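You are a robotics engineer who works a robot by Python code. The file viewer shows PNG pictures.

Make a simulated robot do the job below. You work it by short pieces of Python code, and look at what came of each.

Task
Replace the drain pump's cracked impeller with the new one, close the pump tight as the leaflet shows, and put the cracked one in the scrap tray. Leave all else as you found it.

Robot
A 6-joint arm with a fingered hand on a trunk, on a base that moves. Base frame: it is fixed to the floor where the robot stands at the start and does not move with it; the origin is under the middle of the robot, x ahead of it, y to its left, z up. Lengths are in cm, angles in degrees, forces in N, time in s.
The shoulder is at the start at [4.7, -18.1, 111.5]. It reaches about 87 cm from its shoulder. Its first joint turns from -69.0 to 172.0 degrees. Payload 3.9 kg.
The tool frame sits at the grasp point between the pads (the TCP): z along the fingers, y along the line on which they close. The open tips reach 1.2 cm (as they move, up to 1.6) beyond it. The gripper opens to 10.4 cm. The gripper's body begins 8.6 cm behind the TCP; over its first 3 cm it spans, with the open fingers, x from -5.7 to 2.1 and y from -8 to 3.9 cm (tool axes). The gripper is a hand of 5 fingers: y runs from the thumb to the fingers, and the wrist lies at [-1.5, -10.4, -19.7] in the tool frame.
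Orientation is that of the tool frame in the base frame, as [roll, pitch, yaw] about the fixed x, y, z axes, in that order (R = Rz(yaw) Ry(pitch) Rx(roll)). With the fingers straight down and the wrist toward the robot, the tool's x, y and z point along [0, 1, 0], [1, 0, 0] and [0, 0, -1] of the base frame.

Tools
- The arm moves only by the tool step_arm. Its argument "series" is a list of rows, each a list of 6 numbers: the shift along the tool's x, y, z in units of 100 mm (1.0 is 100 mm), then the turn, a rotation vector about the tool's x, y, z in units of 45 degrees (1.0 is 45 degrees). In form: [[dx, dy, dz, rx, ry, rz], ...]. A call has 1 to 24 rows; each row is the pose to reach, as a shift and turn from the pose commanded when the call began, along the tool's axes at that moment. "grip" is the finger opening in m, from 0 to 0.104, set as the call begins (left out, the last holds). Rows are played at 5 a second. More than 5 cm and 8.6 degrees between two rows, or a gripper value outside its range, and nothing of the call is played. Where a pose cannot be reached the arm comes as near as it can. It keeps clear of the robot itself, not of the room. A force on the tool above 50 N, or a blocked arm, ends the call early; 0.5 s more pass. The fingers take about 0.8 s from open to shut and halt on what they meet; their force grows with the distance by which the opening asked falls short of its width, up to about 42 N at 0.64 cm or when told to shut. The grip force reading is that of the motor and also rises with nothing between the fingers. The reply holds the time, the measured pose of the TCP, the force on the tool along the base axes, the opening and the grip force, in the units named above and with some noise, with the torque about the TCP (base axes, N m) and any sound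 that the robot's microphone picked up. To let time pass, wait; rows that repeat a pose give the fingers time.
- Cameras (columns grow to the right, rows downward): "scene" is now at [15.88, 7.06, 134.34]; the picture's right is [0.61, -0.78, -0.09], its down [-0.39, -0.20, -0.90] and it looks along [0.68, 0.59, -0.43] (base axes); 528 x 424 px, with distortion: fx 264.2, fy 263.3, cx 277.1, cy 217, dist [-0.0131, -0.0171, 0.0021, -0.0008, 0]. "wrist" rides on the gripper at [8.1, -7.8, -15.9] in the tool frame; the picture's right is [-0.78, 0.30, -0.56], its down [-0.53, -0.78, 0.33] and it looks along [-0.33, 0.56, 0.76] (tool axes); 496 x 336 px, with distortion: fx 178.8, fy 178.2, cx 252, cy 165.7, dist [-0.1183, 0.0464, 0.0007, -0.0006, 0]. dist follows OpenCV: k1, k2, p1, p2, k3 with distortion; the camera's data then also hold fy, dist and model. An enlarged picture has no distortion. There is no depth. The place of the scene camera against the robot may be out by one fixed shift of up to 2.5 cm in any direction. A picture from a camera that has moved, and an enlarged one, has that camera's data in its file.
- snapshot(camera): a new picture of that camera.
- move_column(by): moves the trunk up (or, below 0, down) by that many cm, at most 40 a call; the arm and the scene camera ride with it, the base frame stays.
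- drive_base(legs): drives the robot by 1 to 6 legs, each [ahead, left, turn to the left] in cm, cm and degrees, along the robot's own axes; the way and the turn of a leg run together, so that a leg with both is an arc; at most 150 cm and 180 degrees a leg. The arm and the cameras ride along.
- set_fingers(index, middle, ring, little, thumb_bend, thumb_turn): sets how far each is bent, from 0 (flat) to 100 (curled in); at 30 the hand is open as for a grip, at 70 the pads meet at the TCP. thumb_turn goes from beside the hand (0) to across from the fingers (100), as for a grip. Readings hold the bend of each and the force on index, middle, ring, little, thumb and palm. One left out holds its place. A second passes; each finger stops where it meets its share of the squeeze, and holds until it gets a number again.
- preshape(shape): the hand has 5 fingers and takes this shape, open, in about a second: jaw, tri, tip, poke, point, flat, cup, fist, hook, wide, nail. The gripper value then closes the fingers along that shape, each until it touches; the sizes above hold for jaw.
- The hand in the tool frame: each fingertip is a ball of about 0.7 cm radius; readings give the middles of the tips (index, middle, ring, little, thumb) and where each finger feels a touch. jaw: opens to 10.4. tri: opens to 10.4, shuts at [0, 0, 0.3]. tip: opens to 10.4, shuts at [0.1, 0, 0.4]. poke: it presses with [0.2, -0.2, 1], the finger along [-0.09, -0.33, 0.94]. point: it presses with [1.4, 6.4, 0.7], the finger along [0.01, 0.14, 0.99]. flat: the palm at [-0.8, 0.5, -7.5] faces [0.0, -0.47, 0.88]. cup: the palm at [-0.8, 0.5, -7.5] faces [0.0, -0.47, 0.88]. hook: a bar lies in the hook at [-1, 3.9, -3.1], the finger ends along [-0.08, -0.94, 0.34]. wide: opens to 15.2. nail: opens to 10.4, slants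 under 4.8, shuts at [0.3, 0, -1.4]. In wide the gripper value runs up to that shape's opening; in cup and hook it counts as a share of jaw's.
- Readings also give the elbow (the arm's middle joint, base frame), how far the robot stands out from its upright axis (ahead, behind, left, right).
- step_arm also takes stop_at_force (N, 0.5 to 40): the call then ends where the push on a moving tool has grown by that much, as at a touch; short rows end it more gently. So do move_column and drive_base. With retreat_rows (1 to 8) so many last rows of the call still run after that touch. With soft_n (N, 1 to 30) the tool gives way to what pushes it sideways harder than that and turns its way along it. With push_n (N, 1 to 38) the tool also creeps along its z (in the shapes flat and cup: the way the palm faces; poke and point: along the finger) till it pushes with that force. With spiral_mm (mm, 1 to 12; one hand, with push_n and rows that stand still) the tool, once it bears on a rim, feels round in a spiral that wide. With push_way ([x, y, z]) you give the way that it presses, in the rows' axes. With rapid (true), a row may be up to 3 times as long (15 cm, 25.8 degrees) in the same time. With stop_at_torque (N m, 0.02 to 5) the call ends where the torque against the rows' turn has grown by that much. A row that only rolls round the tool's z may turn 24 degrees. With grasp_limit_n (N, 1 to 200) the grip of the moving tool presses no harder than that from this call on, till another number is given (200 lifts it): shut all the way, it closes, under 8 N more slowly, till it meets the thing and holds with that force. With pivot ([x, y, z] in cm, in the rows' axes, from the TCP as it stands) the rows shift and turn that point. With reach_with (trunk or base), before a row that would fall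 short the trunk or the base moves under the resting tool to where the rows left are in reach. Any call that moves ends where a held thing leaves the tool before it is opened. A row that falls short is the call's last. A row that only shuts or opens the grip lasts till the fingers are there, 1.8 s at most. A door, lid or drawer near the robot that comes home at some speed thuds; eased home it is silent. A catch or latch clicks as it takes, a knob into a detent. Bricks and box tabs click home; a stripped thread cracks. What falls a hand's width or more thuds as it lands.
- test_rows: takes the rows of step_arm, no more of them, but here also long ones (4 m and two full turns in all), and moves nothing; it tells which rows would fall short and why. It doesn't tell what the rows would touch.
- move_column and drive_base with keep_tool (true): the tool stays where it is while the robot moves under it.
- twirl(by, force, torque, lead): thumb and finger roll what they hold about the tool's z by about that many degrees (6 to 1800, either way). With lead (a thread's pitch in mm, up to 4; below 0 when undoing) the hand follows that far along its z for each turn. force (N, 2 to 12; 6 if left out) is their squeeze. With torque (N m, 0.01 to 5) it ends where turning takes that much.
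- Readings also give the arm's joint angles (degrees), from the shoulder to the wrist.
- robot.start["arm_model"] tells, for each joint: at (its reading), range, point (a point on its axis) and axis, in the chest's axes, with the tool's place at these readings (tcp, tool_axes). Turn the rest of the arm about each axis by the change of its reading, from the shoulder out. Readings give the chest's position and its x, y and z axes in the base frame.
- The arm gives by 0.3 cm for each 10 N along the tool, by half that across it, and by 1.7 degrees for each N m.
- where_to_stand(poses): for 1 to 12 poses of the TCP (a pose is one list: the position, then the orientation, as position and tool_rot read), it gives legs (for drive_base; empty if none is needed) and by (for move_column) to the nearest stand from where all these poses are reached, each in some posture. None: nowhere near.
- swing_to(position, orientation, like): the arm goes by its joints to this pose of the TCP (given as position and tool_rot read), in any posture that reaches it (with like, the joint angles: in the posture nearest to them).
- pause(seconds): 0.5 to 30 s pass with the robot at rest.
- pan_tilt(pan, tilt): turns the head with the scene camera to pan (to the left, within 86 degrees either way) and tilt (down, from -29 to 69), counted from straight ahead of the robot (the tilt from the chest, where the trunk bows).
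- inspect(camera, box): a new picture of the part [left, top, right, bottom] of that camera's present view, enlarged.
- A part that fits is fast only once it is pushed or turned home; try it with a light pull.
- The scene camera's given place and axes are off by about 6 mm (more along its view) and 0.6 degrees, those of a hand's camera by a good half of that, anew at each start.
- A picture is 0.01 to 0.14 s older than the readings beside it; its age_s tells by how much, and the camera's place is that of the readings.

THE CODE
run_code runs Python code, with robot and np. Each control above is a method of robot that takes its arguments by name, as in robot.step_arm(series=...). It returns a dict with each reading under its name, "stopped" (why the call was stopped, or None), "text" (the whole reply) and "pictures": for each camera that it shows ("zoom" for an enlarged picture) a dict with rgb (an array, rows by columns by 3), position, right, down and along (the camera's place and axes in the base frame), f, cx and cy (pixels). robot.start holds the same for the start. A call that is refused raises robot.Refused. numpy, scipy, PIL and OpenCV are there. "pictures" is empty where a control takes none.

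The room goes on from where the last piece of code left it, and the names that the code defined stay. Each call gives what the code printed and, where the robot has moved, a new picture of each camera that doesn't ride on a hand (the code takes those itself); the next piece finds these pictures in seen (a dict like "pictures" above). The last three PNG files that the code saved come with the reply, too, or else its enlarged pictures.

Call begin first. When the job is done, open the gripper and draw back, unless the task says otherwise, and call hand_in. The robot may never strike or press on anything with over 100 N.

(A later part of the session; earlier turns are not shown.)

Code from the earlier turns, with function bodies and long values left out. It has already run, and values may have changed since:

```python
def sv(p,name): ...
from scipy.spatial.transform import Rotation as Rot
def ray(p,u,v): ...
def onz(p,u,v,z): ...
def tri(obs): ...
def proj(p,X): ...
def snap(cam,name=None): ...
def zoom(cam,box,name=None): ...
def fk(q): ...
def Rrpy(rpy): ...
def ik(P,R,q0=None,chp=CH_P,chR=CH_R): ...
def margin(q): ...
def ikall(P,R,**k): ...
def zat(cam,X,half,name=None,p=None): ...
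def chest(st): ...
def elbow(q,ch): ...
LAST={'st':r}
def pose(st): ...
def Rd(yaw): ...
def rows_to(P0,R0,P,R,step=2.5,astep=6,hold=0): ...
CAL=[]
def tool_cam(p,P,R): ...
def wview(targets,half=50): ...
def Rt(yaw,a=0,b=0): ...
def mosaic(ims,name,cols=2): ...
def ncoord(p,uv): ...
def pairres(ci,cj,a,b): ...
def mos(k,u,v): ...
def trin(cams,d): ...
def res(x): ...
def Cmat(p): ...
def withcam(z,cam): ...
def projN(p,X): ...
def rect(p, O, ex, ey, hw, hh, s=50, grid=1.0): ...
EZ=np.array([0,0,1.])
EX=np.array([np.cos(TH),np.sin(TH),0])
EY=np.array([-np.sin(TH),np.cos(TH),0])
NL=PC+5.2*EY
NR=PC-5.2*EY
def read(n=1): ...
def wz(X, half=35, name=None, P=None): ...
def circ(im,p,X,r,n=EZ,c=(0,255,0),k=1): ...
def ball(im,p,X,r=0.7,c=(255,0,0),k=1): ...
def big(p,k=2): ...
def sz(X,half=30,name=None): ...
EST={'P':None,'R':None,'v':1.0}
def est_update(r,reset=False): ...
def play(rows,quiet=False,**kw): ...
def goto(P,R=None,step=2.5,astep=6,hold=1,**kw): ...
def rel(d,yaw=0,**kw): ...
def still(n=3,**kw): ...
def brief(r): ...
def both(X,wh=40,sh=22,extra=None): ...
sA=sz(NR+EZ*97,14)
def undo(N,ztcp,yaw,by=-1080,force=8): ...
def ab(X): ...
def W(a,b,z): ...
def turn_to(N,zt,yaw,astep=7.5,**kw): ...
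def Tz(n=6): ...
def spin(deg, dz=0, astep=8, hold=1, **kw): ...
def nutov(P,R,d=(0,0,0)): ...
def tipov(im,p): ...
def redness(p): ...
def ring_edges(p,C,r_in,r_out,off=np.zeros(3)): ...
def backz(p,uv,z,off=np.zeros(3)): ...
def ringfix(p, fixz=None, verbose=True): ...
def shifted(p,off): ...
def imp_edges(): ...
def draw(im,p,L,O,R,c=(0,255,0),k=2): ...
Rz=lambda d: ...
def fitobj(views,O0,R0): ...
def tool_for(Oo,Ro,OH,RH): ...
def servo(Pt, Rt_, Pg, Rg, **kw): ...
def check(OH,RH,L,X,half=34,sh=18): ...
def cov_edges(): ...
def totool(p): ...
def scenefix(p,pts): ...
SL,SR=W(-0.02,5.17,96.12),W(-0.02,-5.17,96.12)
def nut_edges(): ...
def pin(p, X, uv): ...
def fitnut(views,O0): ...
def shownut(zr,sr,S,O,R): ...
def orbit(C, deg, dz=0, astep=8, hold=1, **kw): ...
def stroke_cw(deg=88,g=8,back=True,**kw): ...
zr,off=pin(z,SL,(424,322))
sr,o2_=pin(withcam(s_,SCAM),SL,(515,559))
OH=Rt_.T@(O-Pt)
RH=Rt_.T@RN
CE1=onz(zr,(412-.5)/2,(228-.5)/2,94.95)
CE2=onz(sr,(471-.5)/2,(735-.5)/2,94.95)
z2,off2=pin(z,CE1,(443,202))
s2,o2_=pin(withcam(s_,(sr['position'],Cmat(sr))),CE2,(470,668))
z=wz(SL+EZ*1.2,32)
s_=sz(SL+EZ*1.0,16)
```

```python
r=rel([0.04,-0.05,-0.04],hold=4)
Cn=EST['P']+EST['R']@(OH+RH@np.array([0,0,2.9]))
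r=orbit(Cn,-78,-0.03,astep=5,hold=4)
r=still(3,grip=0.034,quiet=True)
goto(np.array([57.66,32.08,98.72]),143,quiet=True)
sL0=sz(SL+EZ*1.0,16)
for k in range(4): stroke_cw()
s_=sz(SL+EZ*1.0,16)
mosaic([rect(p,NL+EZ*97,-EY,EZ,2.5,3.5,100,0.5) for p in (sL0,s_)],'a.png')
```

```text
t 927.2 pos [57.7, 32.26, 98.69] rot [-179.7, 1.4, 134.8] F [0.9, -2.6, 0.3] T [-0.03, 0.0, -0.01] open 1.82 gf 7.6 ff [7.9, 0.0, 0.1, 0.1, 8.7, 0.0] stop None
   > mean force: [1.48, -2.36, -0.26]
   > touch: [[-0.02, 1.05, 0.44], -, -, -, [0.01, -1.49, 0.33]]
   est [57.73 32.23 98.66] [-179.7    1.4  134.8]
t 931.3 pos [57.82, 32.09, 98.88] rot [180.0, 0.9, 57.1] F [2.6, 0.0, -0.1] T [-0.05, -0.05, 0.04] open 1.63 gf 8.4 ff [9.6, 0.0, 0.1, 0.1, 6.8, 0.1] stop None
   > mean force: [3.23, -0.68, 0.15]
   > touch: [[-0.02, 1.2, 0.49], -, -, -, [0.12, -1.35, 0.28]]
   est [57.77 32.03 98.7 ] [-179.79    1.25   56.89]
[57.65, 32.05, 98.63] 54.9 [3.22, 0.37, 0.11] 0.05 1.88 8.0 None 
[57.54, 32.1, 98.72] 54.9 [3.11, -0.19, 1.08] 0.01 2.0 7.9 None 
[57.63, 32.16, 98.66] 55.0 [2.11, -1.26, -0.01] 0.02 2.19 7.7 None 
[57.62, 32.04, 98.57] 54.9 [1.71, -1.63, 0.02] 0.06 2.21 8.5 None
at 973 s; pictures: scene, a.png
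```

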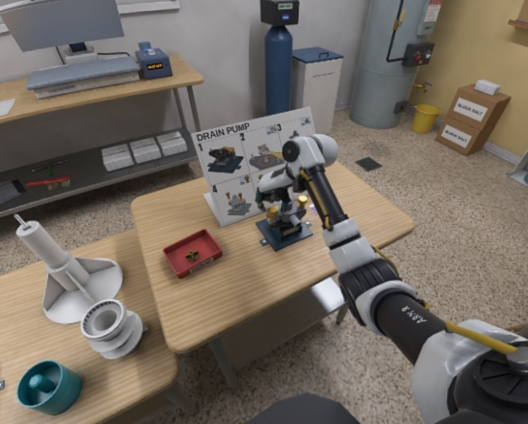

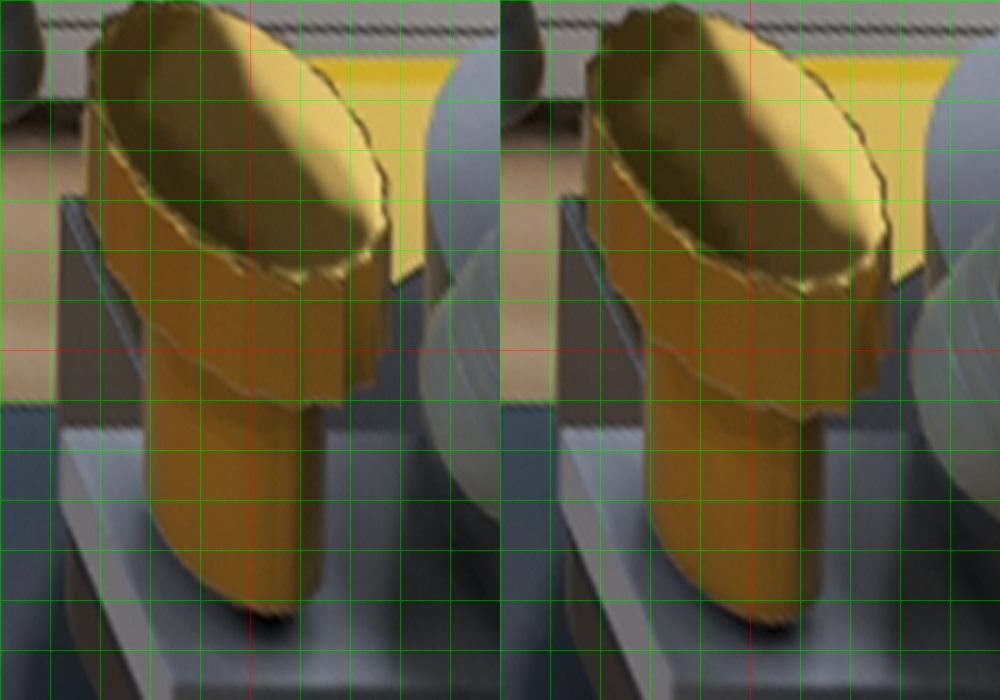

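```python
rel([0.03,-0.03,0],quiet=True)
for k in range(8): r=stroke_cw()
s_=sz(SL+EZ*1.0,16)
mosaic([rect(p,NL+EZ*97,-EY,EZ,2.5,3.5,100,0.5) for p in (sL0,s_)],'a.png')
```

```text
[57.61, 32.02, 98.57] 55.1 [2.14, -1.55, 0.05] 0.03 2.11 7.9 None 
[57.66, 32.16, 98.46] 54.9 [3.37, 0.43, 0.05] 0.03 2.08 7.4 None 
[57.64, 32.12, 98.45] 54.8 [0.3, 0.05, 0.86] 0.05 2.2 7.9 None 
[57.73, 32.08, 98.51] 55.1 [-0.35, -0.47, -0.13] 0.04 2.1 4.3 None 
[57.56, 32.03, 98.52] 55.0 [2.16, -0.09, 0.12] 0.04 2.28 8.3 None 
[57.62, 31.99, 98.51] 55.1 [0.26, -0.15, -0.16] 0.02 2.29 8.0 None 
[57.61, 31.96, 98.55] 54.8 [3.04, 0.58, -0.19] -0.01 2.11 8.0 None 
[57.56, 32.01, 98.45] 55.1 [-0.16, -0.37, 0.03] 0.0 2.46 8.2 None
at 1047 s; pictures: scene, a.png
```

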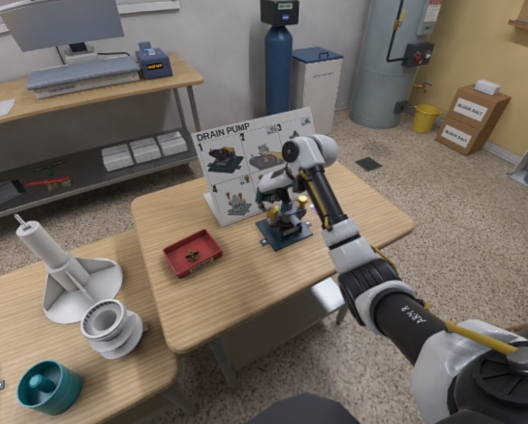

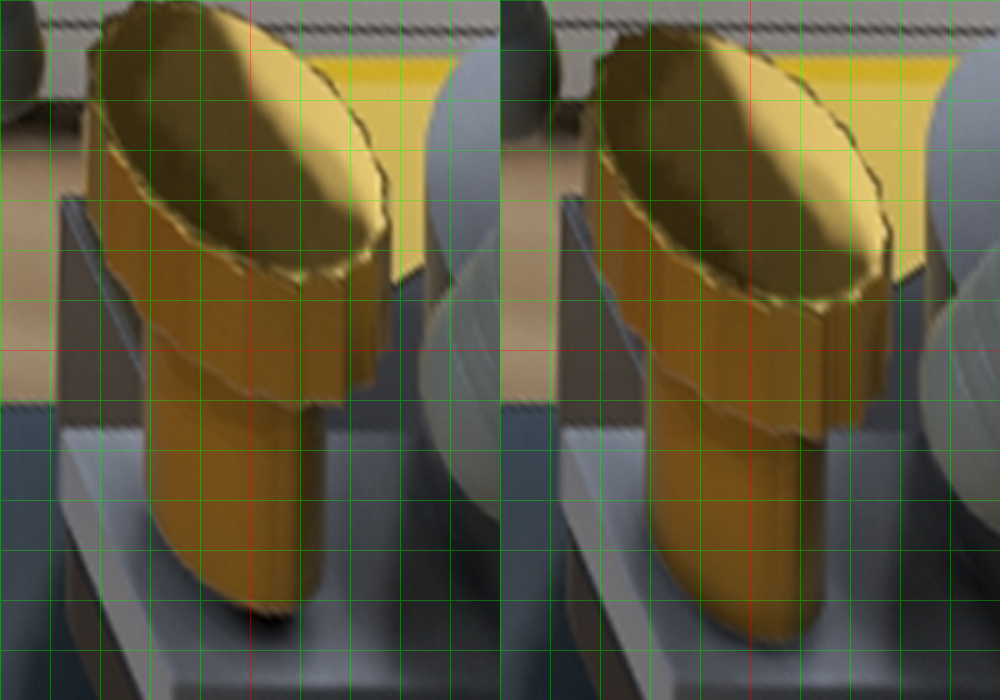

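```python
def yawnow(): return Rot.from_matrix(EST['R']).as_euler('xyz',degrees=True)[2]
def fine_stroke(limit,g=10,step=11,n=8,back=True):
    still(3,grip=0.0,grasp_limit_n=g,quiet=True);log=[];hit=False
    for i in range(n):
        r=spin(-step,-step/3600,astep=4,quiet=True,stop_at_torque=limit+0.1)
        rs=[robot.pause(seconds=0.5) for j in range(3)]
        t=np.mean([x['ft_torque'][2] for x in rs]+[r['ft_torque'][2]]);log.append(round(float(t),2))
        extra=[l for x in [r]+rs for l in x['text'].split('\n') if 'sound' in l or 'heard' in l]
        if extra or r['stopped']: print(extra,r['stopped'])
        if t>limit or r['stopped']: hit=True;break
    print('yaw',r['tool_rot'][2],'Tz',log,'gf',r['grip_force'],'F',r['wrist_force'],r['fingertips'][0],r['fingertips'][4])
    if hit and not back: return hit
    still(2,grip=0.034,quiet=True)
    spin(143-yawnow(),quiet=True)
    return hit
for k in range(5):
    if fine_stroke(0.10): break
s_=sz(SL+EZ*1.0,16)
mosaic([rect(p,NL+EZ*97,-EY,EZ,2.5,3.5,100,0.5) for p in (sL0,s_)],'a.png')
```

```text
yaw 55.1 Tz [0.01, 0.04, 0.04, 0.02, 0.02, 0.02, 0.01, 0.04] gf 10.0 F [2.9, -0.6, 0.3] [0.07, 1.65, 0.35] [-0.11, -1.82, 0.31]
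yaw 54.9 Tz [0.02, 0.02, 0.03, 0.05, 0.02, 0.02, 0.03, 0.03] gf 10.5 F [2.6, 1.5, 0.5] [-0.05, 1.86, 0.45] [0.02, -1.8, 0.3]
yaw 55.1 Tz [0.03, 0.02, 0.03, 0.04, 0.04, 0.02, 0.02, 0.04] gf 10.5 F [1.6, 0.2, 0.1] [-0.07, 1.76, 0.35] [0.09, -1.79, 0.35]
yaw 66.2 Tz [0.03, 0.04, 0.02, 0.05, 0.07, 0.07, 0.1] gf 10.2 F [2.6, -0.3, 1.1] [0.01, 1.84, 0.45] [0.07, -1.85, 0.2]
at 1147 s; pictures: scene, a.png
```

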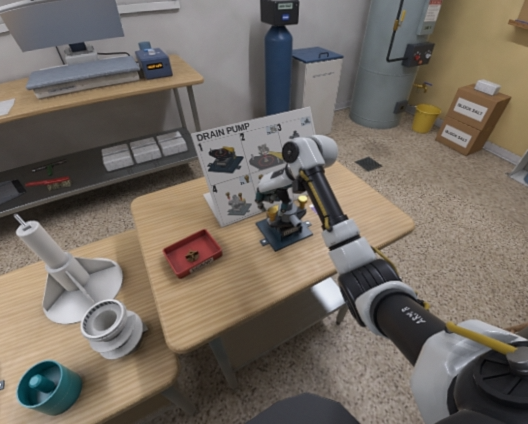

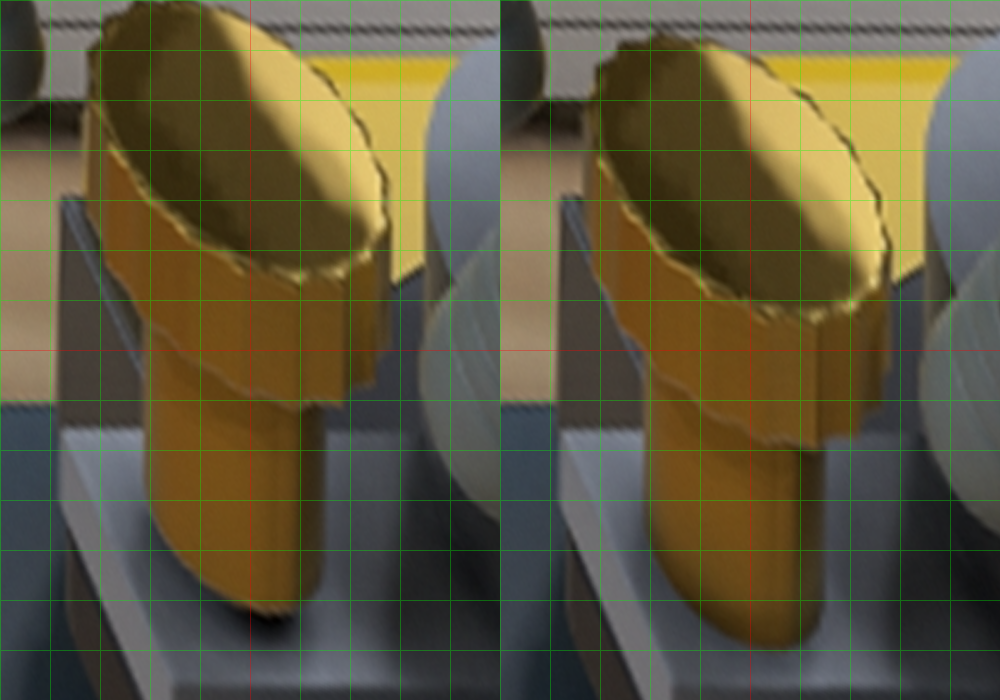

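```python
LPOSE=EST['P'].copy();print(LPOSE)
rel([0,0,3],step=0.6,grip=0.04,quiet=True);rel([0,0,2],quiet=True)
goto(np.array([59.40,21.74,103.3]),143,quiet=True);goto(np.array([59.40,21.74,100.5]),143,quiet=True)
r=goto(np.array([59.40,21.74,98.45]),143,step=0.5,stop_at_force=3)
still(2,grip=0.034,quiet=True)
for k in range(6):
    if fine_stroke(0.10): break
s_=sz(SR+EZ*1.0,16)
mosaic([rect(p,NR+EZ*97,-EY,EZ,2.5,3.5,100,0.5) for p in (sA,s_)],'a.png')
```

```text
[57.62 32.13 98.38]
t 1153.1 pos [59.5, 21.74, 98.47] rot [-179.6, -0.1, 142.9] F [-1.1, -0.9, 0.9] T [0.0, -0.02, 0.04] open 3.97 gf 0.0 ff [0.0, 0.0, 0.0, 0.0, 0.0, 0.0] stop None
   est [59.43 21.74 98.46] [-179.89   -0.03  142.97]
yaw 55.0 Tz [0.03, 0.01, 0.04, 0.03, 0.03, -0.02, 0.02, 0.02] gf 9.7 F [-1.7, -1.3, -0.1] [0.06, 1.68, 0.42] [-0.08, -1.94, 0.29]
yaw 55.2 Tz [0.01, 0.02, 0.02, 0.03, 0.02, 0.03, 0.02, 0.02] gf 9.7 F [-2.1, -3.1, 0.2] [-0.07, 1.77, 0.4] [0.02, -1.93, 0.31]
yaw 54.8 Tz [0.04, 0.02, 0.04, 0.02, 0.05, 0.04, 0.03, 0.04] gf 9.6 F [-2.9, -1.2, 0.6] [-0.02, 1.72, 0.43] [0.02, -1.92, 0.28]
yaw 55.0 Tz [0.04, 0.04, 0.05, 0.02, 0.04, 0.04, 0.05, 0.07] gf 9.8 F [-1.6, -1.1, -0.2] [0.03, 1.64, 0.41] [-0.03, -1.87, 0.35]
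yaw 121.2 Tz [0.08, 0.1] gf 10.2 F [1.5, -2.1, 0.0] [-0.09, 1.66, 0.35] [0.02, -1.9, 0.3]
at 1268 s; pictures: scene, a.png
```

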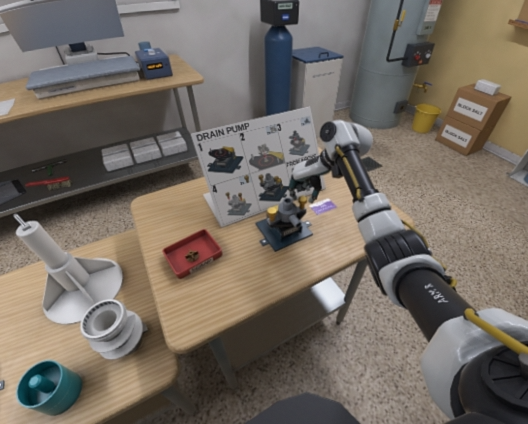

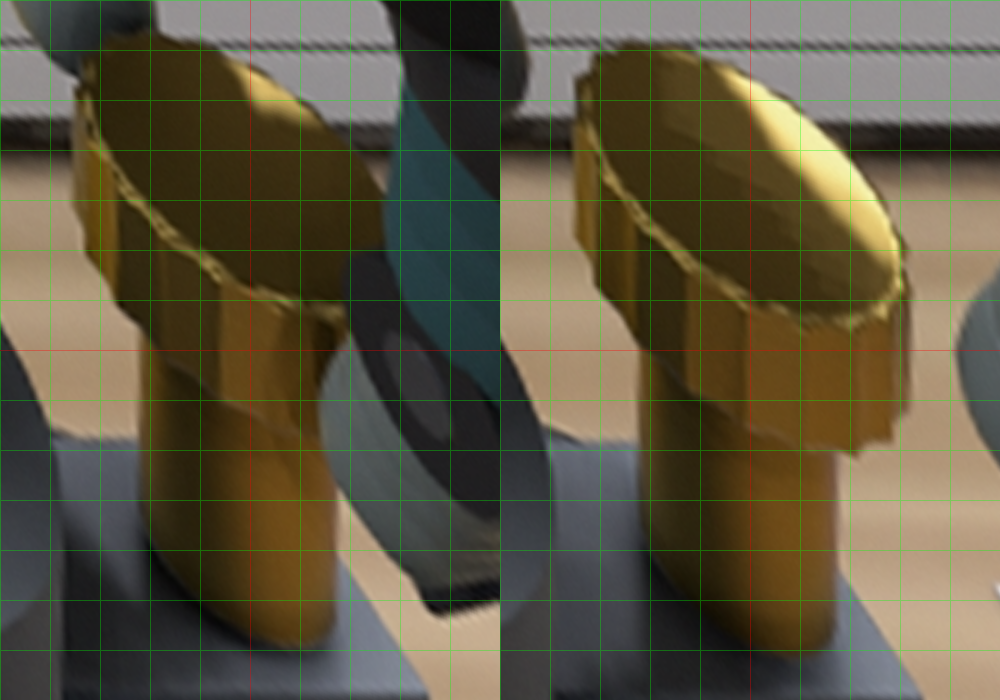

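```python
hit=fine_stroke(0.20,g=16,step=6,n=14)
print(hit)
```

```text
yaw 101.2 Tz [0.07, 0.1, 0.14, 0.17, 0.14, 0.18, 0.21] gf 16.0 F [1.0, 0.7, -0.2] [-0.02, 1.63, 0.44] [-0.04, -1.89, 0.33]
True
at 1289 s; pictures: scene
```

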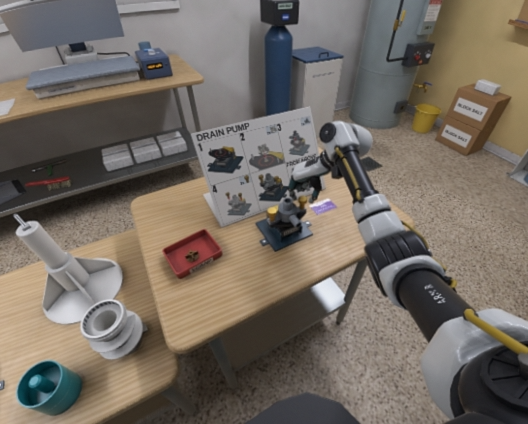

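```python
def teeth(p,N):
    # angular profile of the head's rim, in the world
    im=rect(p,N*[1,1,0]+EZ*98.65,-EY,EX,1.8,1.8,130,0);return im
w0=wz(SR+EZ*2.2,22)
hit=fine_stroke(0.21,g=18,step=5,n=14)
w1=wz(SR+EZ*2.2,22)
mosaic([teeth(w0,SR),teeth(w1,SR)],'a.png')
```

```text
yaw 123.4 Tz [0.17, 0.17, 0.2, 0.21] gf 18.2 F [4.0, -2.1, 0.3] [0.4, 1.56, 0.36] [0.23, -1.95, 0.21]
at 1305 s; pictures: scene, a.png
```

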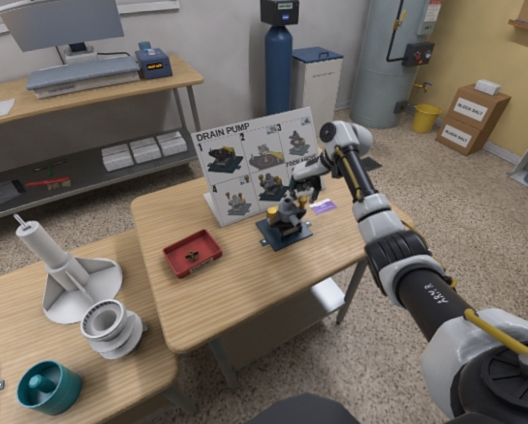

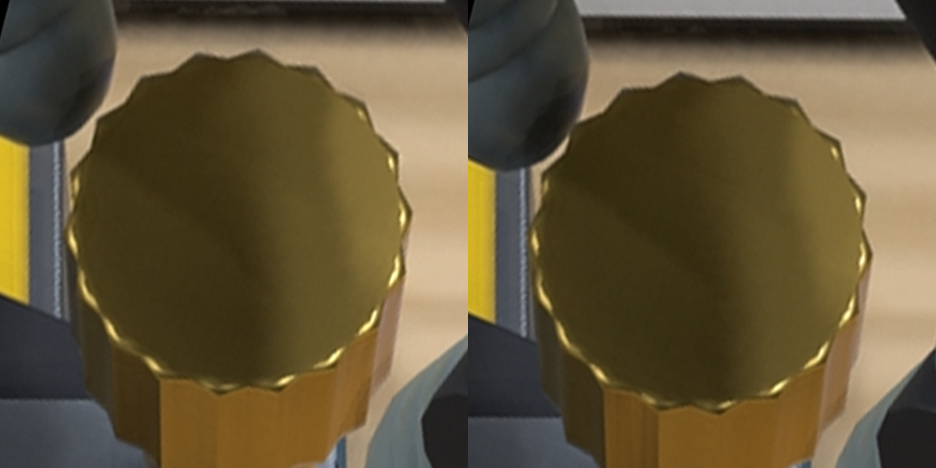

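```python
RPOSE=EST['P'].copy()
def visit(P):
    rel([0,0,3],step=0.6,grip=0.04,quiet=True);rel([0,0,2],quiet=True)
    goto(np.r_[P[:2],103.3],143,quiet=True);goto(np.r_[P[:2],100.5],143,quiet=True)
    r=goto(np.r_[P[:2],98.38],143,step=0.5,stop_at_force=3,quiet=True);print(r['stopped'],r['position'])
    still(2,grip=0.034,quiet=True);return r
r=visit(np.array([57.65,32.09]))
assert not r['stopped']
hit=fine_stroke(0.19,g=18,step=6,n=14)
hit=fine_stroke(0.24,g=20,step=5,n=14)
```

```text
None [57.68, 32.15, 98.4]
yaw 95.8 Tz [0.03, 0.1, 0.1, 0.14, 0.16, 0.19, 0.18, 0.23] gf 18.0 F [3.0, -2.2, -0.1] [0.12, 1.78, 0.34] [-0.03, -1.79, 0.22]
yaw 118.2 Tz [0.18, 0.23, 0.23, 0.24, 0.26] gf 20.3 F [-2.0, 4.6, -0.4] [0.24, 1.53, 0.37] [0.12, -1.82, 0.36]
at 1353 s; pictures: scene
```

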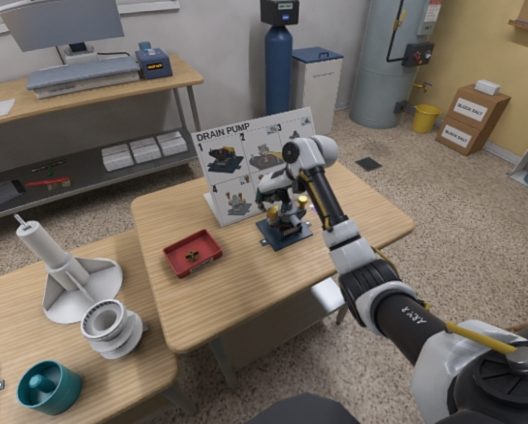

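```python
r=visit(np.array([59.41,21.73]))
assert not r['stopped']
hit=fine_stroke(0.24,g=20,step=5,n=10)
rel([0,0,3],step=0.6,grip=0.04,quiet=True);rel([0,0,3],quiet=True)
goto(W(7,-8.5,104),99.2,quiet=True);f0=wz(W(0,0,96),55)
goto(W(-6,-10,104),99.2,quiet=True);goto([46,14,95],99.5,quiet=True);f1=wz(W(0,0,95),50)
f2=sz(W(0,0,94),30)
mosaic([f0,f1,CAL[6]['z'][0],f2],'a.png')
```

```text
None [59.3, 21.72, 98.36]
[] stopped in row 3: the held thing left the tool; the commanded pose is now the measured one
yaw 118.6 Tz [-0.01, 0.08, 0.19, 0.18, 0.0] gf 19.8 F [3.6, 8.2, -1.2] [0.11, 0.67, 0.2] [1.05, 0.53, -0.38]
at 1389 s; pictures: scene, a.png
```

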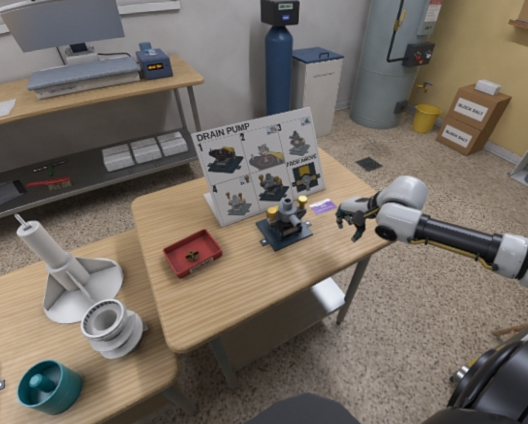

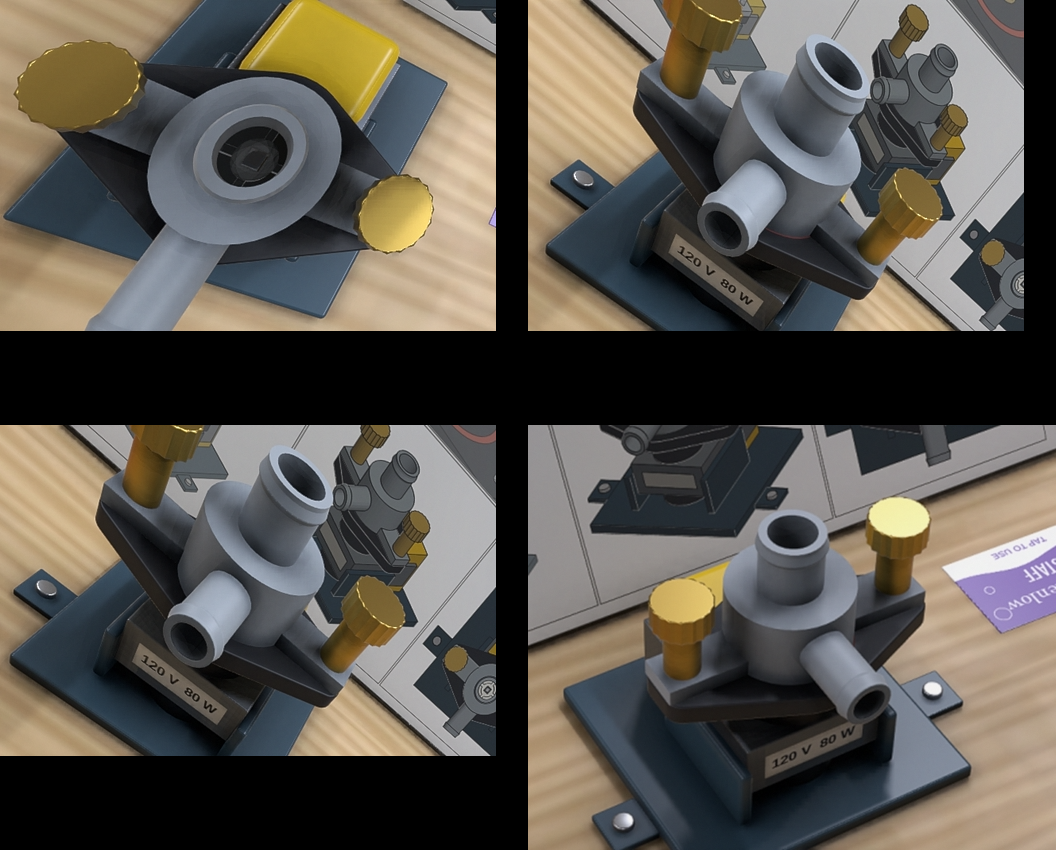

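```python
print(LAST['st']['joint angles'],LAST['st']['elbow'],LAST['st']['fingertips'])
goto(W(-8,-10,104),110,quiet=True);goto(SR*[1,1,0]+EZ*103.5,130,quiet=True,grip=0.04);print(LAST['st']['joint angles'])
goto(SR*[1,1,0]+EZ*100.5,130,quiet=True)
r=goto(SR*[1,1,0]+EZ*98.38,130,step=0.5,stop_at_force=3);print(r['joint angles'],r['fingertips'])
z=wz(SR+EZ*1.5,32,'b.png')
mosaic([rect(totool(z),[0,0,-0.27],[-1,0,0],[0,1,0],3.5,3.5,100,0.5)],'a.png',1)
```

```text
[-19.7, 73.0, 0.0, 110.6, 49.6, -43.3, 29.3] [5.87, 4.05, 120.95] [[0.0, 2.69, 0.43], [-0.9, -0.38, -4.66], [-2.47, -0.72, -5.5], [-3.63, -0.92, -6.19], [-0.01, -2.79, 0.25]]
[39.5, 34.3, 0.0, 80.7, 51.3, -90.3, -30.7]
t 1394.7 pos [59.64, 21.8, 98.33] rot [179.9, -0.1, 130.4] F [0.1, -0.2, 0.5] T [-0.04, -0.02, -0.02] open 4.06 gf 0.1 ff [0.0, 0.1, 0.0, 0.0, 0.0, 0.0] stop None
   est [59.48 21.77 98.37] [179.97  -0.03 130.12]
[36.3, 32.9, 0.0, 76.4, 51.1, -84.3, -35.1] [[0.0, 2.69, 0.43], [-0.9, -0.38, -4.66], [-2.47, -0.72, -5.5], [-3.63, -0.92, -6.19], [-0.01, -2.79, 0.25]]
at 1395 s; pictures: scene, b.png, a.png
```

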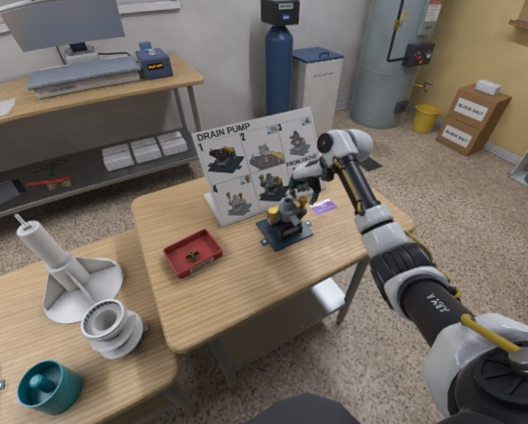

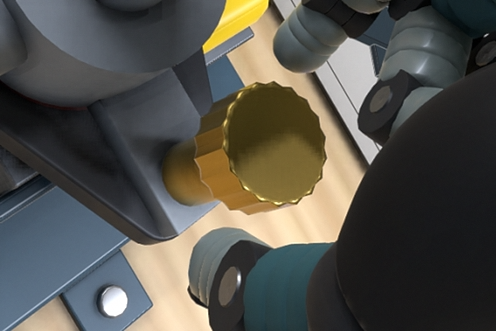

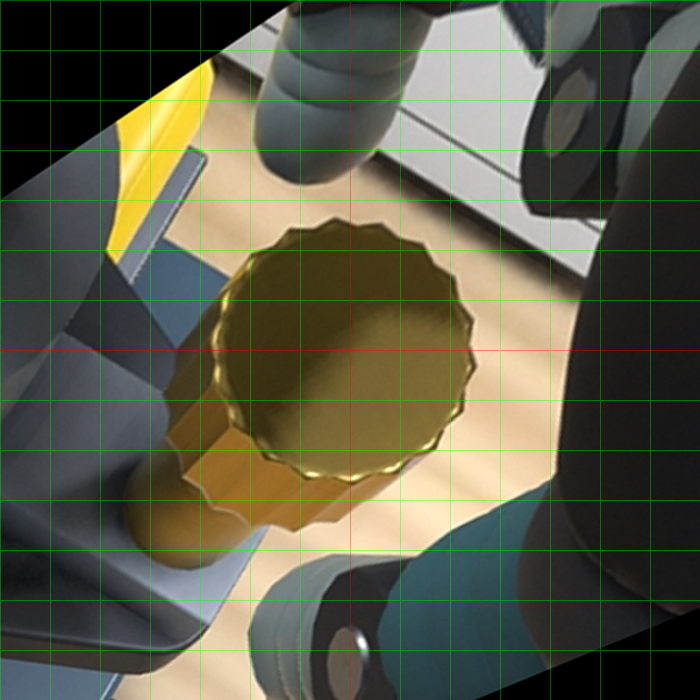

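```python
rel(EST['R']@np.array([0.05,-0.03,-0.05]),quiet=True)
r=still(3,grip=0.034,quiet=True)
r=still(5,grip=0.0,grasp_limit_n=10);print(r['fingertips'])
r=still(4,grip=0.0,grasp_limit_n=17);print(r['fingertips'])
for i in range(6):
    r=spin(-4,0,astep=4,quiet=True,stop_at_torque=0.35)
    rs=[robot.pause(seconds=0.5) for j in range(3)];t=np.mean([x['ft_torque'][2] for x in rs]+[r['ft_torque'][2]])
    print(r['tool_rot'][2],round(t,2),rs[-1]['mean force'],r['grip_force'],r['fingertips'][0],r['fingertips'][4],r['stopped'])
    if t>0.235 or r['stopped'] or max(abs(r['fingertips'][0][0]),abs(r['fingertips'][4][0]))>0.45: break
r=still(3,grip=0.04)
```

```text
t 1399.0 pos [59.59, 21.77, 98.45] rot [179.9, -0.1, 130.4] F [1.9, 0.1, 1.0] T [0.0, -0.02, -0.05] open 1.87 gf 10.0 ff [10.1, 0.0, 0.1, 0.1, 9.9, 0.0] stop None
   > mean force: [0.65, 0.1, 0.09]
   > touch: [[0.1, 1.23, 0.39], -, -, -, [0.05, -1.51, 0.31]]
   est [59.51 21.78 98.44] [179.93  -0.07 130.28]
[[-0.03, 1.61, 0.33], [-0.96, -0.33, -5.91], [-2.47, -0.5, -6.52], [-3.73, -0.52, -7.0], [-0.07, -1.96, 0.34]]
t 1400.3 pos [58.9, 23.05, 98.06] rot [179.8, -1.0, 130.8] F [-17.8, 22.0, 0.1] T [0.01, 0.01, 0.04] open 1.05 gf 16.9 ff [27.1, 0.0, 0.1, 0.0, 11.9, 0.0] stop None
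   > mean force: [-8.56, 6.63, 0.32]
   > touch: [[-0.01, 0.09, 0.07], -, -, -, [0.21, -0.43, -0.02]]
   est [58.9  23.05 98.06] [179.8  -1.  130.8]
[[0.28, 0.4, 0.13], [-0.96, -0.33, -5.91], [-2.47, -0.5, -6.52], [-3.64, -0.52, -7.15], [0.67, -0.78, -0.02]]
126.5 -0.01 [-13.95, 23.76, -0.54] 16.9 [0.37, 0.41, 0.17] [0.67, -0.59, 0.05] None
t 1405.7 pos [58.94, 23.38, 98.16] rot [179.4, -1.7, 126.8] F [-0.7, -0.1, -0.4] T [0.0, -0.02, -0.02] open 4.22 gf 0.0 ff [0.0, 0.0, 0.1, 0.0, 0.1, 0.0] stop None
   > mean force: [-0.44, 0.04, 0.62]
   est [58.94 23.38 98.16] [179.4  -1.7 126.8]
at 1406 s; pictures: scene
```

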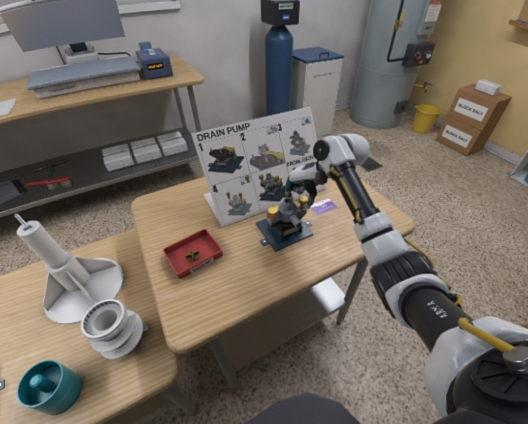

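```python
print(r['text'])
z,s_=both(SR+EZ*1.5,45,24)
```

```text
time_s: 1405.7
position: [58.94, 23.38, 98.16]
tool_rot: [179.4, -1.7, 126.8]
wrist_force: [-0.7, -0.1, -0.4]
mean force: [-0.44, 0.04, 0.62]
ft_torque: [0.0, -0.02, -0.02]
opening: 4.22
grip_force: 0.0
shape: tip
bend: [54.0, 93.0, 95.0, 96.0, 54.0, 100.0]
finger forces: [0.0, 0.0, 0.1, 0.0, 0.1, 0.0]
fingertips: [[-0.04, 2.68, 0.43], [-0.9, -0.31, -4.74], [-2.48, -0.63, -5.6], [-3.6, -0.78, -6.1], [0.06, -2.8, 0.36]]
joint angles: [33.3, 32.3, 0.0, 81.3, 50.0, -83.4, -28.3]
elbow: [21.75, 20.77, 109.19]
joints allow a turn about the tool's z of: [160.0, -50.0]
trunk travel left (down, up): [-41.3, 4.4]
robot x, y, heading: [-3.12, 52.82, 9.4]
stands out: [61.3, 29.4, 29.4, 50.7]
chest position: [-5.69, 52.05, 131.04]
chest axes: [[0.9861, 0.1658, -0.0072], [-0.1658, 0.9862, 0.0034], [0.0077, -0.0022, 1.0]]
head pan, tilt: [-29.9, 45.0]
at 1406 s; pictures: scene, a.png, b.png
```

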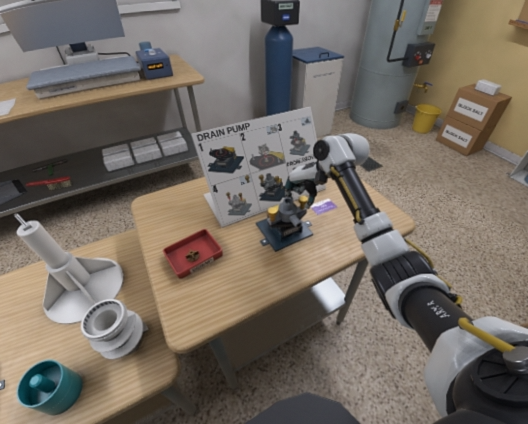

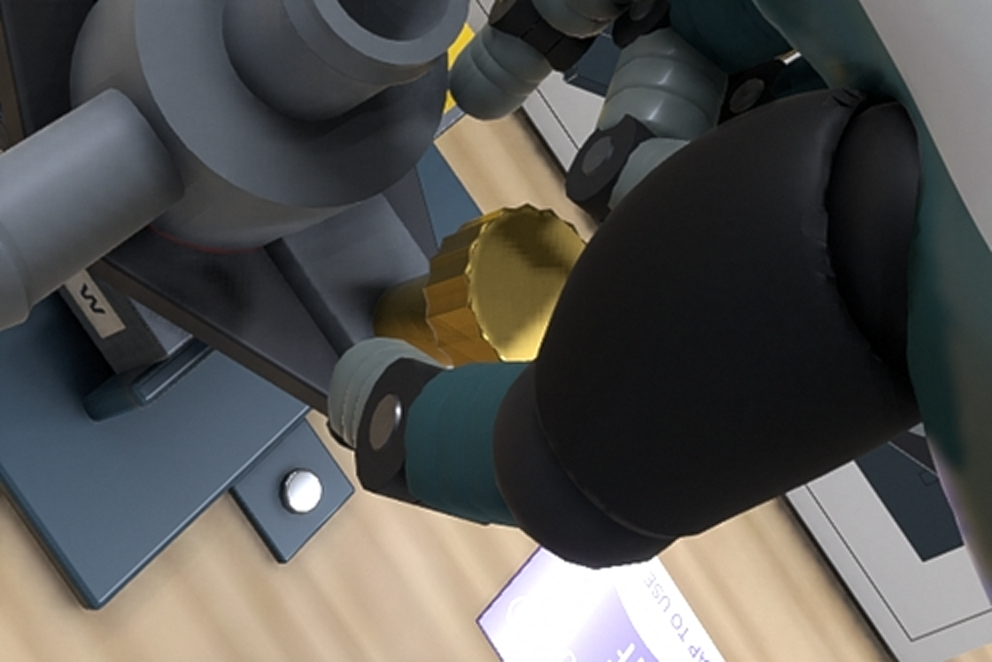

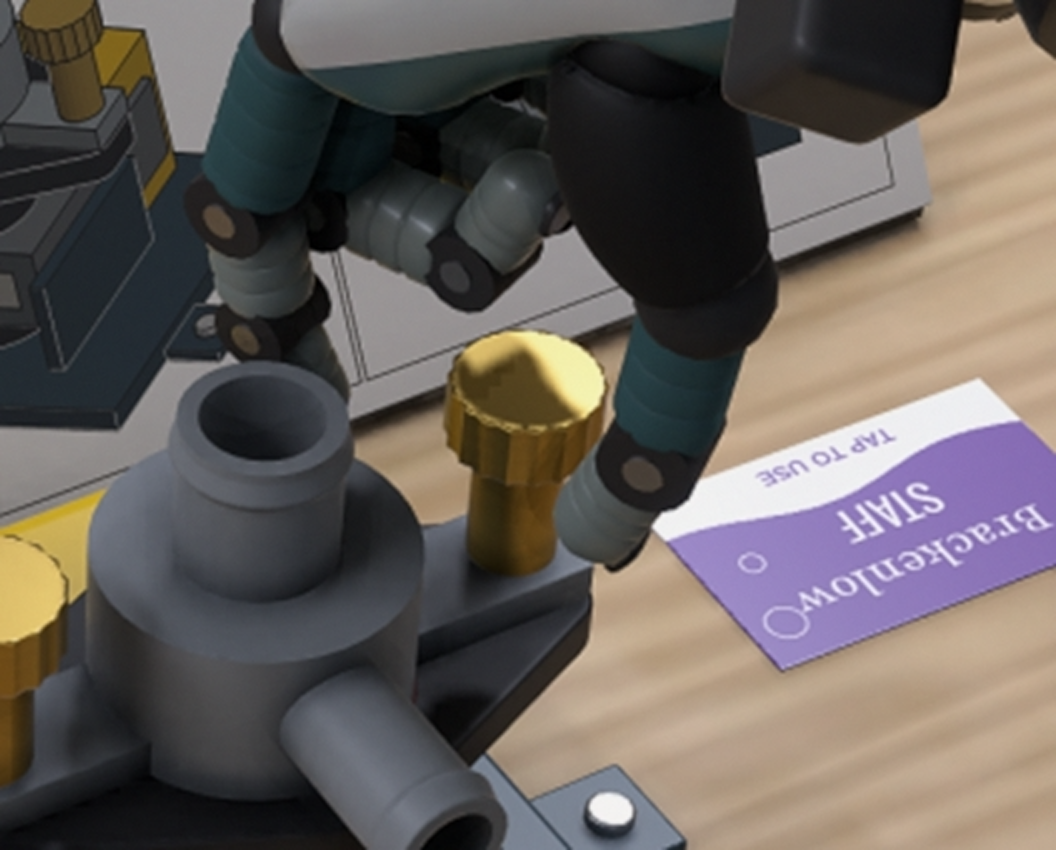

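```python
r=rel([0.3,-0.8,0.8],step=0.3,stop_at_force=4,quiet=True);print(r['stopped'])
r=rel([0.1,-0.6,4.5],step=0.6,stop_at_force=4,quiet=True);print(r['stopped'])
goto(SR*[1,1,0]+EZ*103.5,112,quiet=True)
robot.preshape(shape='tri')
goto(SR*[1,1,0]+EZ*100.8,112,grip=0.044,quiet=True)
r=goto(SR*[1,1,0]+EZ*98.42,112,step=0.5,stop_at_force=3);print(r['fingertips'])
z=wz(SR+EZ*1.5,32,'b.png')
mosaic([rect(totool(z),[0,0,-0.27],[-1,0,0],[0,1,0],3.5,3.5,100,0.5)],'a.png',1)
```

```text
None
None
t 1415.0 pos [59.34, 21.77, 98.48] rot [-180.0, 0.2, 112.1] F [-0.5, 0.1, -0.4] T [0.01, 0.02, -0.03] open 4.42 gf 0.0 ff [0.0, 0.1, 0.0, 0.1, 0.1, 0.0] stop None
   est [59.39 21.76 98.44] [180.     0.06 112.03]
[[0.79, 2.9, 0.39], [-0.93, 2.91, 0.4], [-2.48, -0.63, -5.6], [-3.6, -0.78, -6.1], [0.0, -3.02, 0.29]]
at 1415 s; pictures: scene, b.png, a.png
```

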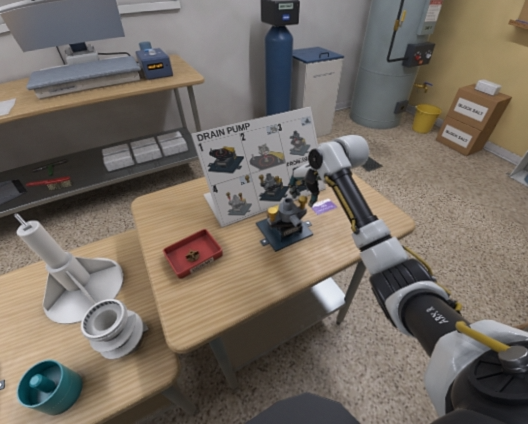

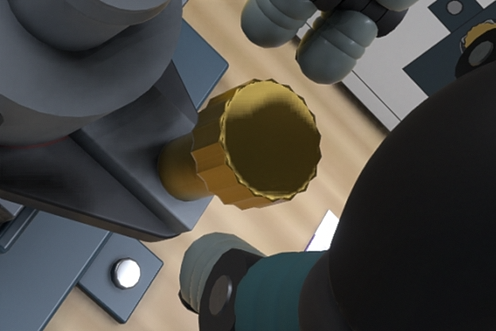

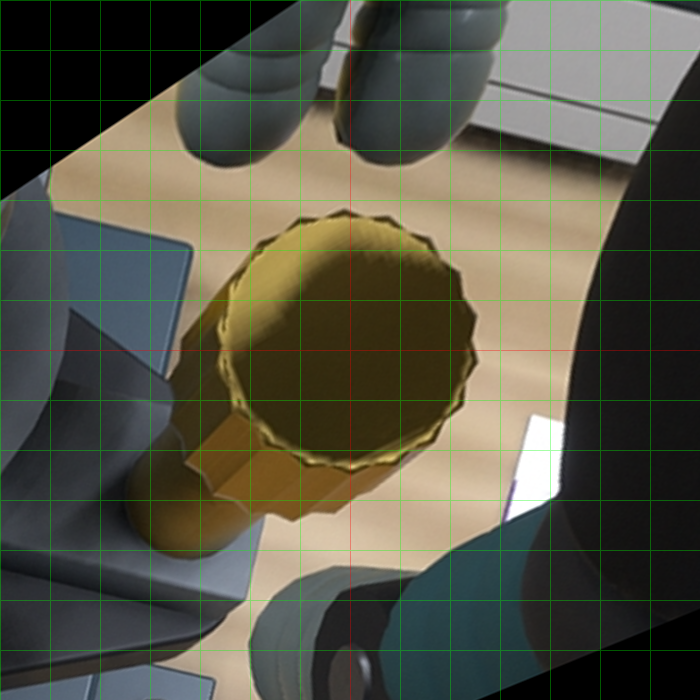

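```python
rel(EST['R']@np.array([-0.03,0.1,0.05]),quiet=True)
r=still(5,grip=0.0,grasp_limit_n=14);print(r['fingertips'])
def tri_tight(limit,n=10):
    for i in range(n):
        r=spin(-4,0,astep=4,quiet=True,stop_at_torque=0.35)
        rs=[robot.pause(seconds=0.5) for j in range(4)];t=np.mean([x['ft_torque'][2] for x in rs]+[r['ft_torque'][2]])
        print(r['tool_rot'][2],round(t,2),rs[-1]['mean force'],r['grip_force'],r['fingertips'][0],r['fingertips'][1],r['fingertips'][4],r['stopped'],[l for x in [r]+rs for l in x['text'].split('\n') if l.split(':')[0] not in robot.start and not l.startswith(('joints allow','touch','mean force'))])
        if t>limit or r['stopped'] or abs(r['fingertips'][4][0])>0.5 or np.linalg.norm(rs[-1]['mean force'])>10: break
if not r['stopped'] and np.linalg.norm(r['mean force'])<6: tri_tight(0.235)
r=still(3,grip=0.044)
```

```text
t 1418.3 pos [59.44, 21.86, 98.34] rot [-180.0, 0.2, 112.1] F [-0.7, 0.2, 0.2] T [0.02, 0.01, -0.03] open 1.69 gf 9.6 ff [6.2, 4.3, 0.1, 0.1, 10.6, 0.0] stop None
   > mean force: [-0.28, 0.05, 0.0]
   > touch: [[0.59, 0.95, 0.39], [-0.73, 0.96, 0.41], -, -, [-0.01, -1.4, 0.33]]
   est [59.47 21.81 98.37] [180.     0.12 112.06]
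[[0.84, 1.38, 0.39], [-0.85, 1.53, 0.37], [-2.49, -0.64, -6.2], [-3.58, -0.84, -6.81], [-0.03, -1.84, 0.35]]
108.2 0.09 [-2.12, 1.41, 0.19] 13.8 [1.02, 1.46, 0.41] [-0.92, 1.53, 0.3] [-0.12, -1.83, 0.32] None []
104.3 0.22 [-1.67, 2.16, 0.06] 14.1 [0.99, 1.23, 0.49] [-0.92, 1.53, 0.3] [-0.12, -1.83, 0.32] None []
100.5 0.09 [-1.07, 5.15, 0.13] 13.8 [0.88, 1.26, 0.38] [-1.06, 1.51, 0.32] [0.47, -1.74, 0.27] None []
96.0 0.03 [-2.33, 6.57, -0.02] 14.0 [0.78, 1.14, 0.44] [-0.82, 1.57, 0.36] [0.05, -1.88, 0.32] None []
92.1 0.04 [-2.38, 7.45, -0.23] 14.0 [0.92, 1.21, 0.44] [-0.72, 1.56, 0.34] [-0.11, -1.89, 0.23] None []
88.4 0.1 [-1.99, 7.16, 0.56] 14.3 [1.05, 1.15, 0.37] [-0.94, 1.61, 0.26] [-0.11, -1.89, 0.23] None []
84.4 0.17 [-1.05, 4.38, 0.19] 14.1 [0.9, 1.2, 0.42] [-0.94, 1.61, 0.26] [-0.06, -1.88, 0.32] None []
80.4 0.21 [-1.02, 5.05, -0.06] 14.0 [0.9, 1.2, 0.42] [-0.94, 1.61, 0.26] [-0.06, -1.88, 0.32] None []
76.2 0.08 [1.41, 7.92, -0.13] 14.0 [0.85, 1.1, 0.45] [-0.83, 1.58, 0.29] [0.34, -1.8, 0.26] None []
72.3 0.01 [1.27, 8.42, -0.35] 14.0 [0.9, 1.1, 0.44] [-0.83, 1.61, 0.48] [0.07, -1.8, 0.22] None []
t 1448.8 pos [59.65, 22.34, 98.44] rot [-179.8, -0.3, 72.2] F [-0.6, -0.4, 0.4] T [-0.02, -0.01, -0.01] open 4.55 gf 0.0 ff [0.0, 0.1, 0.0, 0.0, 0.0, 0.0] stop None
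   > mean force: [-0.33, 0.18, 0.0]
   est [59.51 22.13 98.43] [-179.94   -0.21   72.25]
at 1449 s; pictures: scene
```

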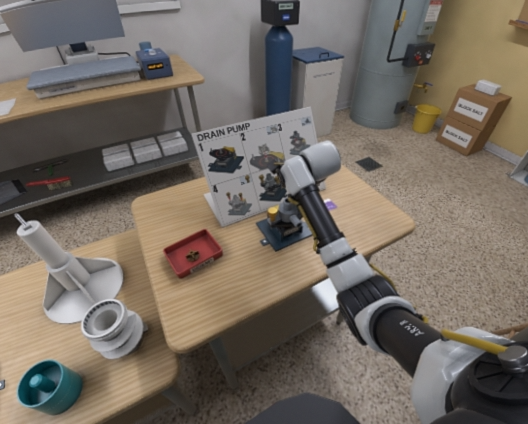

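```python
zb4=z
r=rel([0,0,4.5],step=0.6,stop_at_force=4,quiet=True);print(r['stopped'])
goto(SR*[1,1,0]+EZ*103,112,quiet=True);r=goto(SR*[1,1,0]+EZ*100.5,112,step=0.6,quiet=True)
za=wz(SR+EZ*1.8,28)
mosaic([teeth(w1,SR),teeth(zb4,SR),teeth(za,SR)],'a.png',3)
s_=sz(SR+EZ*1.0,16)
mosaic([rect(p,NR+EZ*97,-EY,EZ,2.5,3.5,100,0.5) for p in (sA,s_)],'b.png')
```

```text
None
at 1455 s; pictures: scene, a.png, b.png
```

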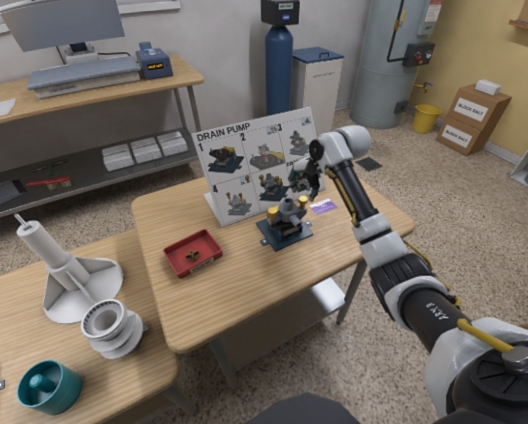

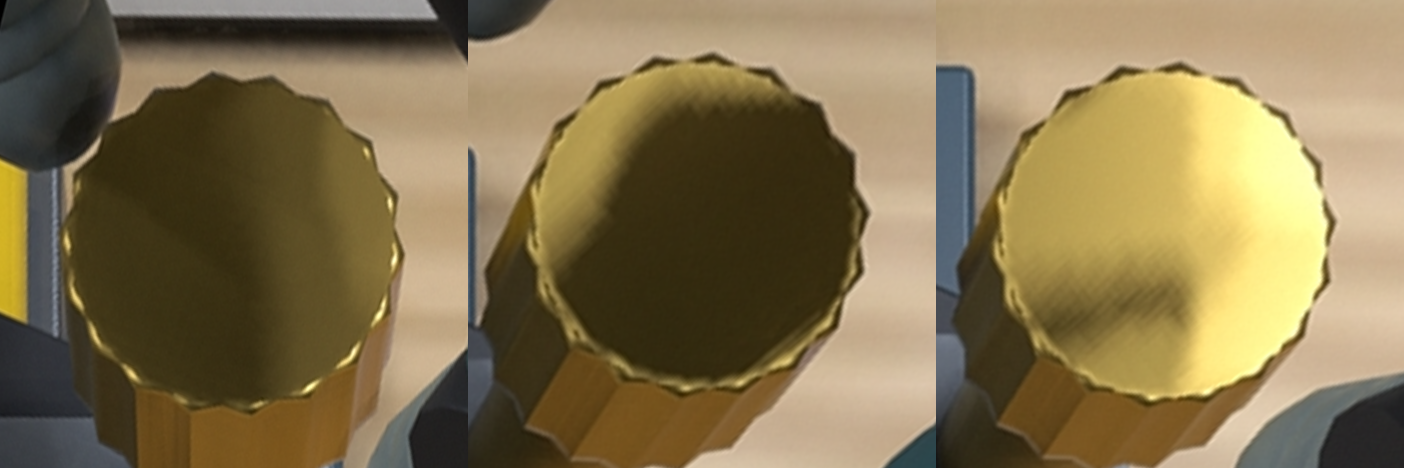

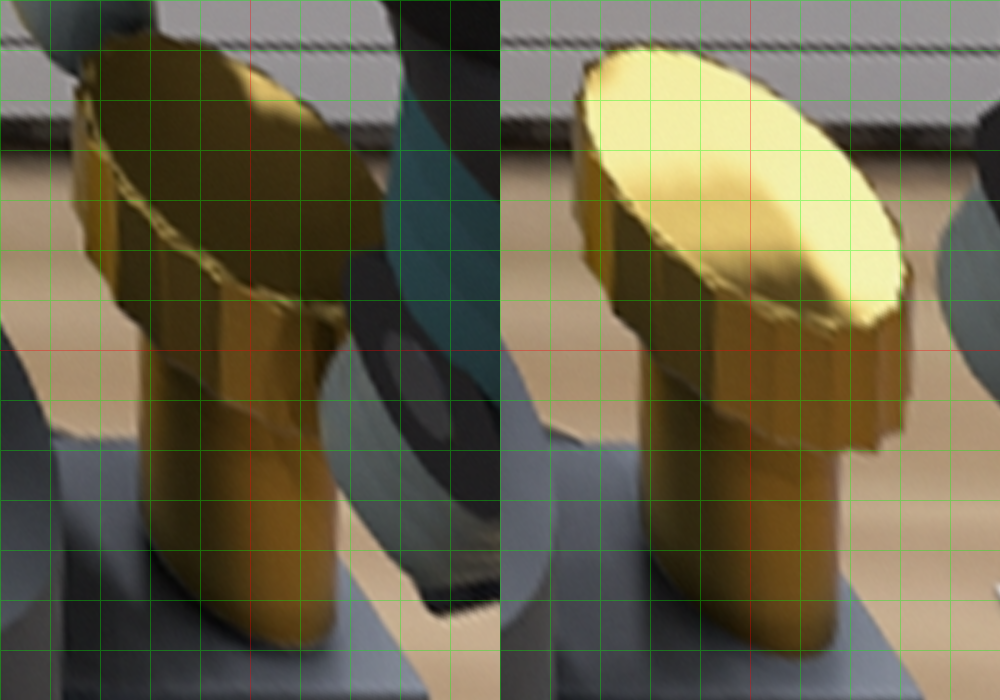

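```python
rel([0,0,5],step=1,quiet=True)
goto(W(-4,-14,108),100,quiet=True)
robot.preshape(shape='jaw')
r=goto(W(-4,-24,113),99.5,grip=0.104);print(r['joint angles'])
f3=sz(W(0,0,93),32,'a.png')
f4=sz(W(0,8,90),95,'b.png')
f5=sz(W(5,29,88),35,'c.png')
```

```text
t 1461.1 pos [58.5, 2.33, 112.99] rot [179.8, 0.1, 99.5] F [-0.1, 0.3, 0.0] T [0.06, 0.01, -0.03] open 9.67 gf 0.1 ff [0.1, 0.0, 0.1, 0.0, 0.1, 0.0] stop None
   est [ 58.49   2.45 113.  ] [179.92   0.04  99.5 ]
[49.5, 51.0, 0.0, 67.4, 49.3, -87.4, -17.5]
at 1463 s; pictures: scene, a.png, b.png, c.png
```

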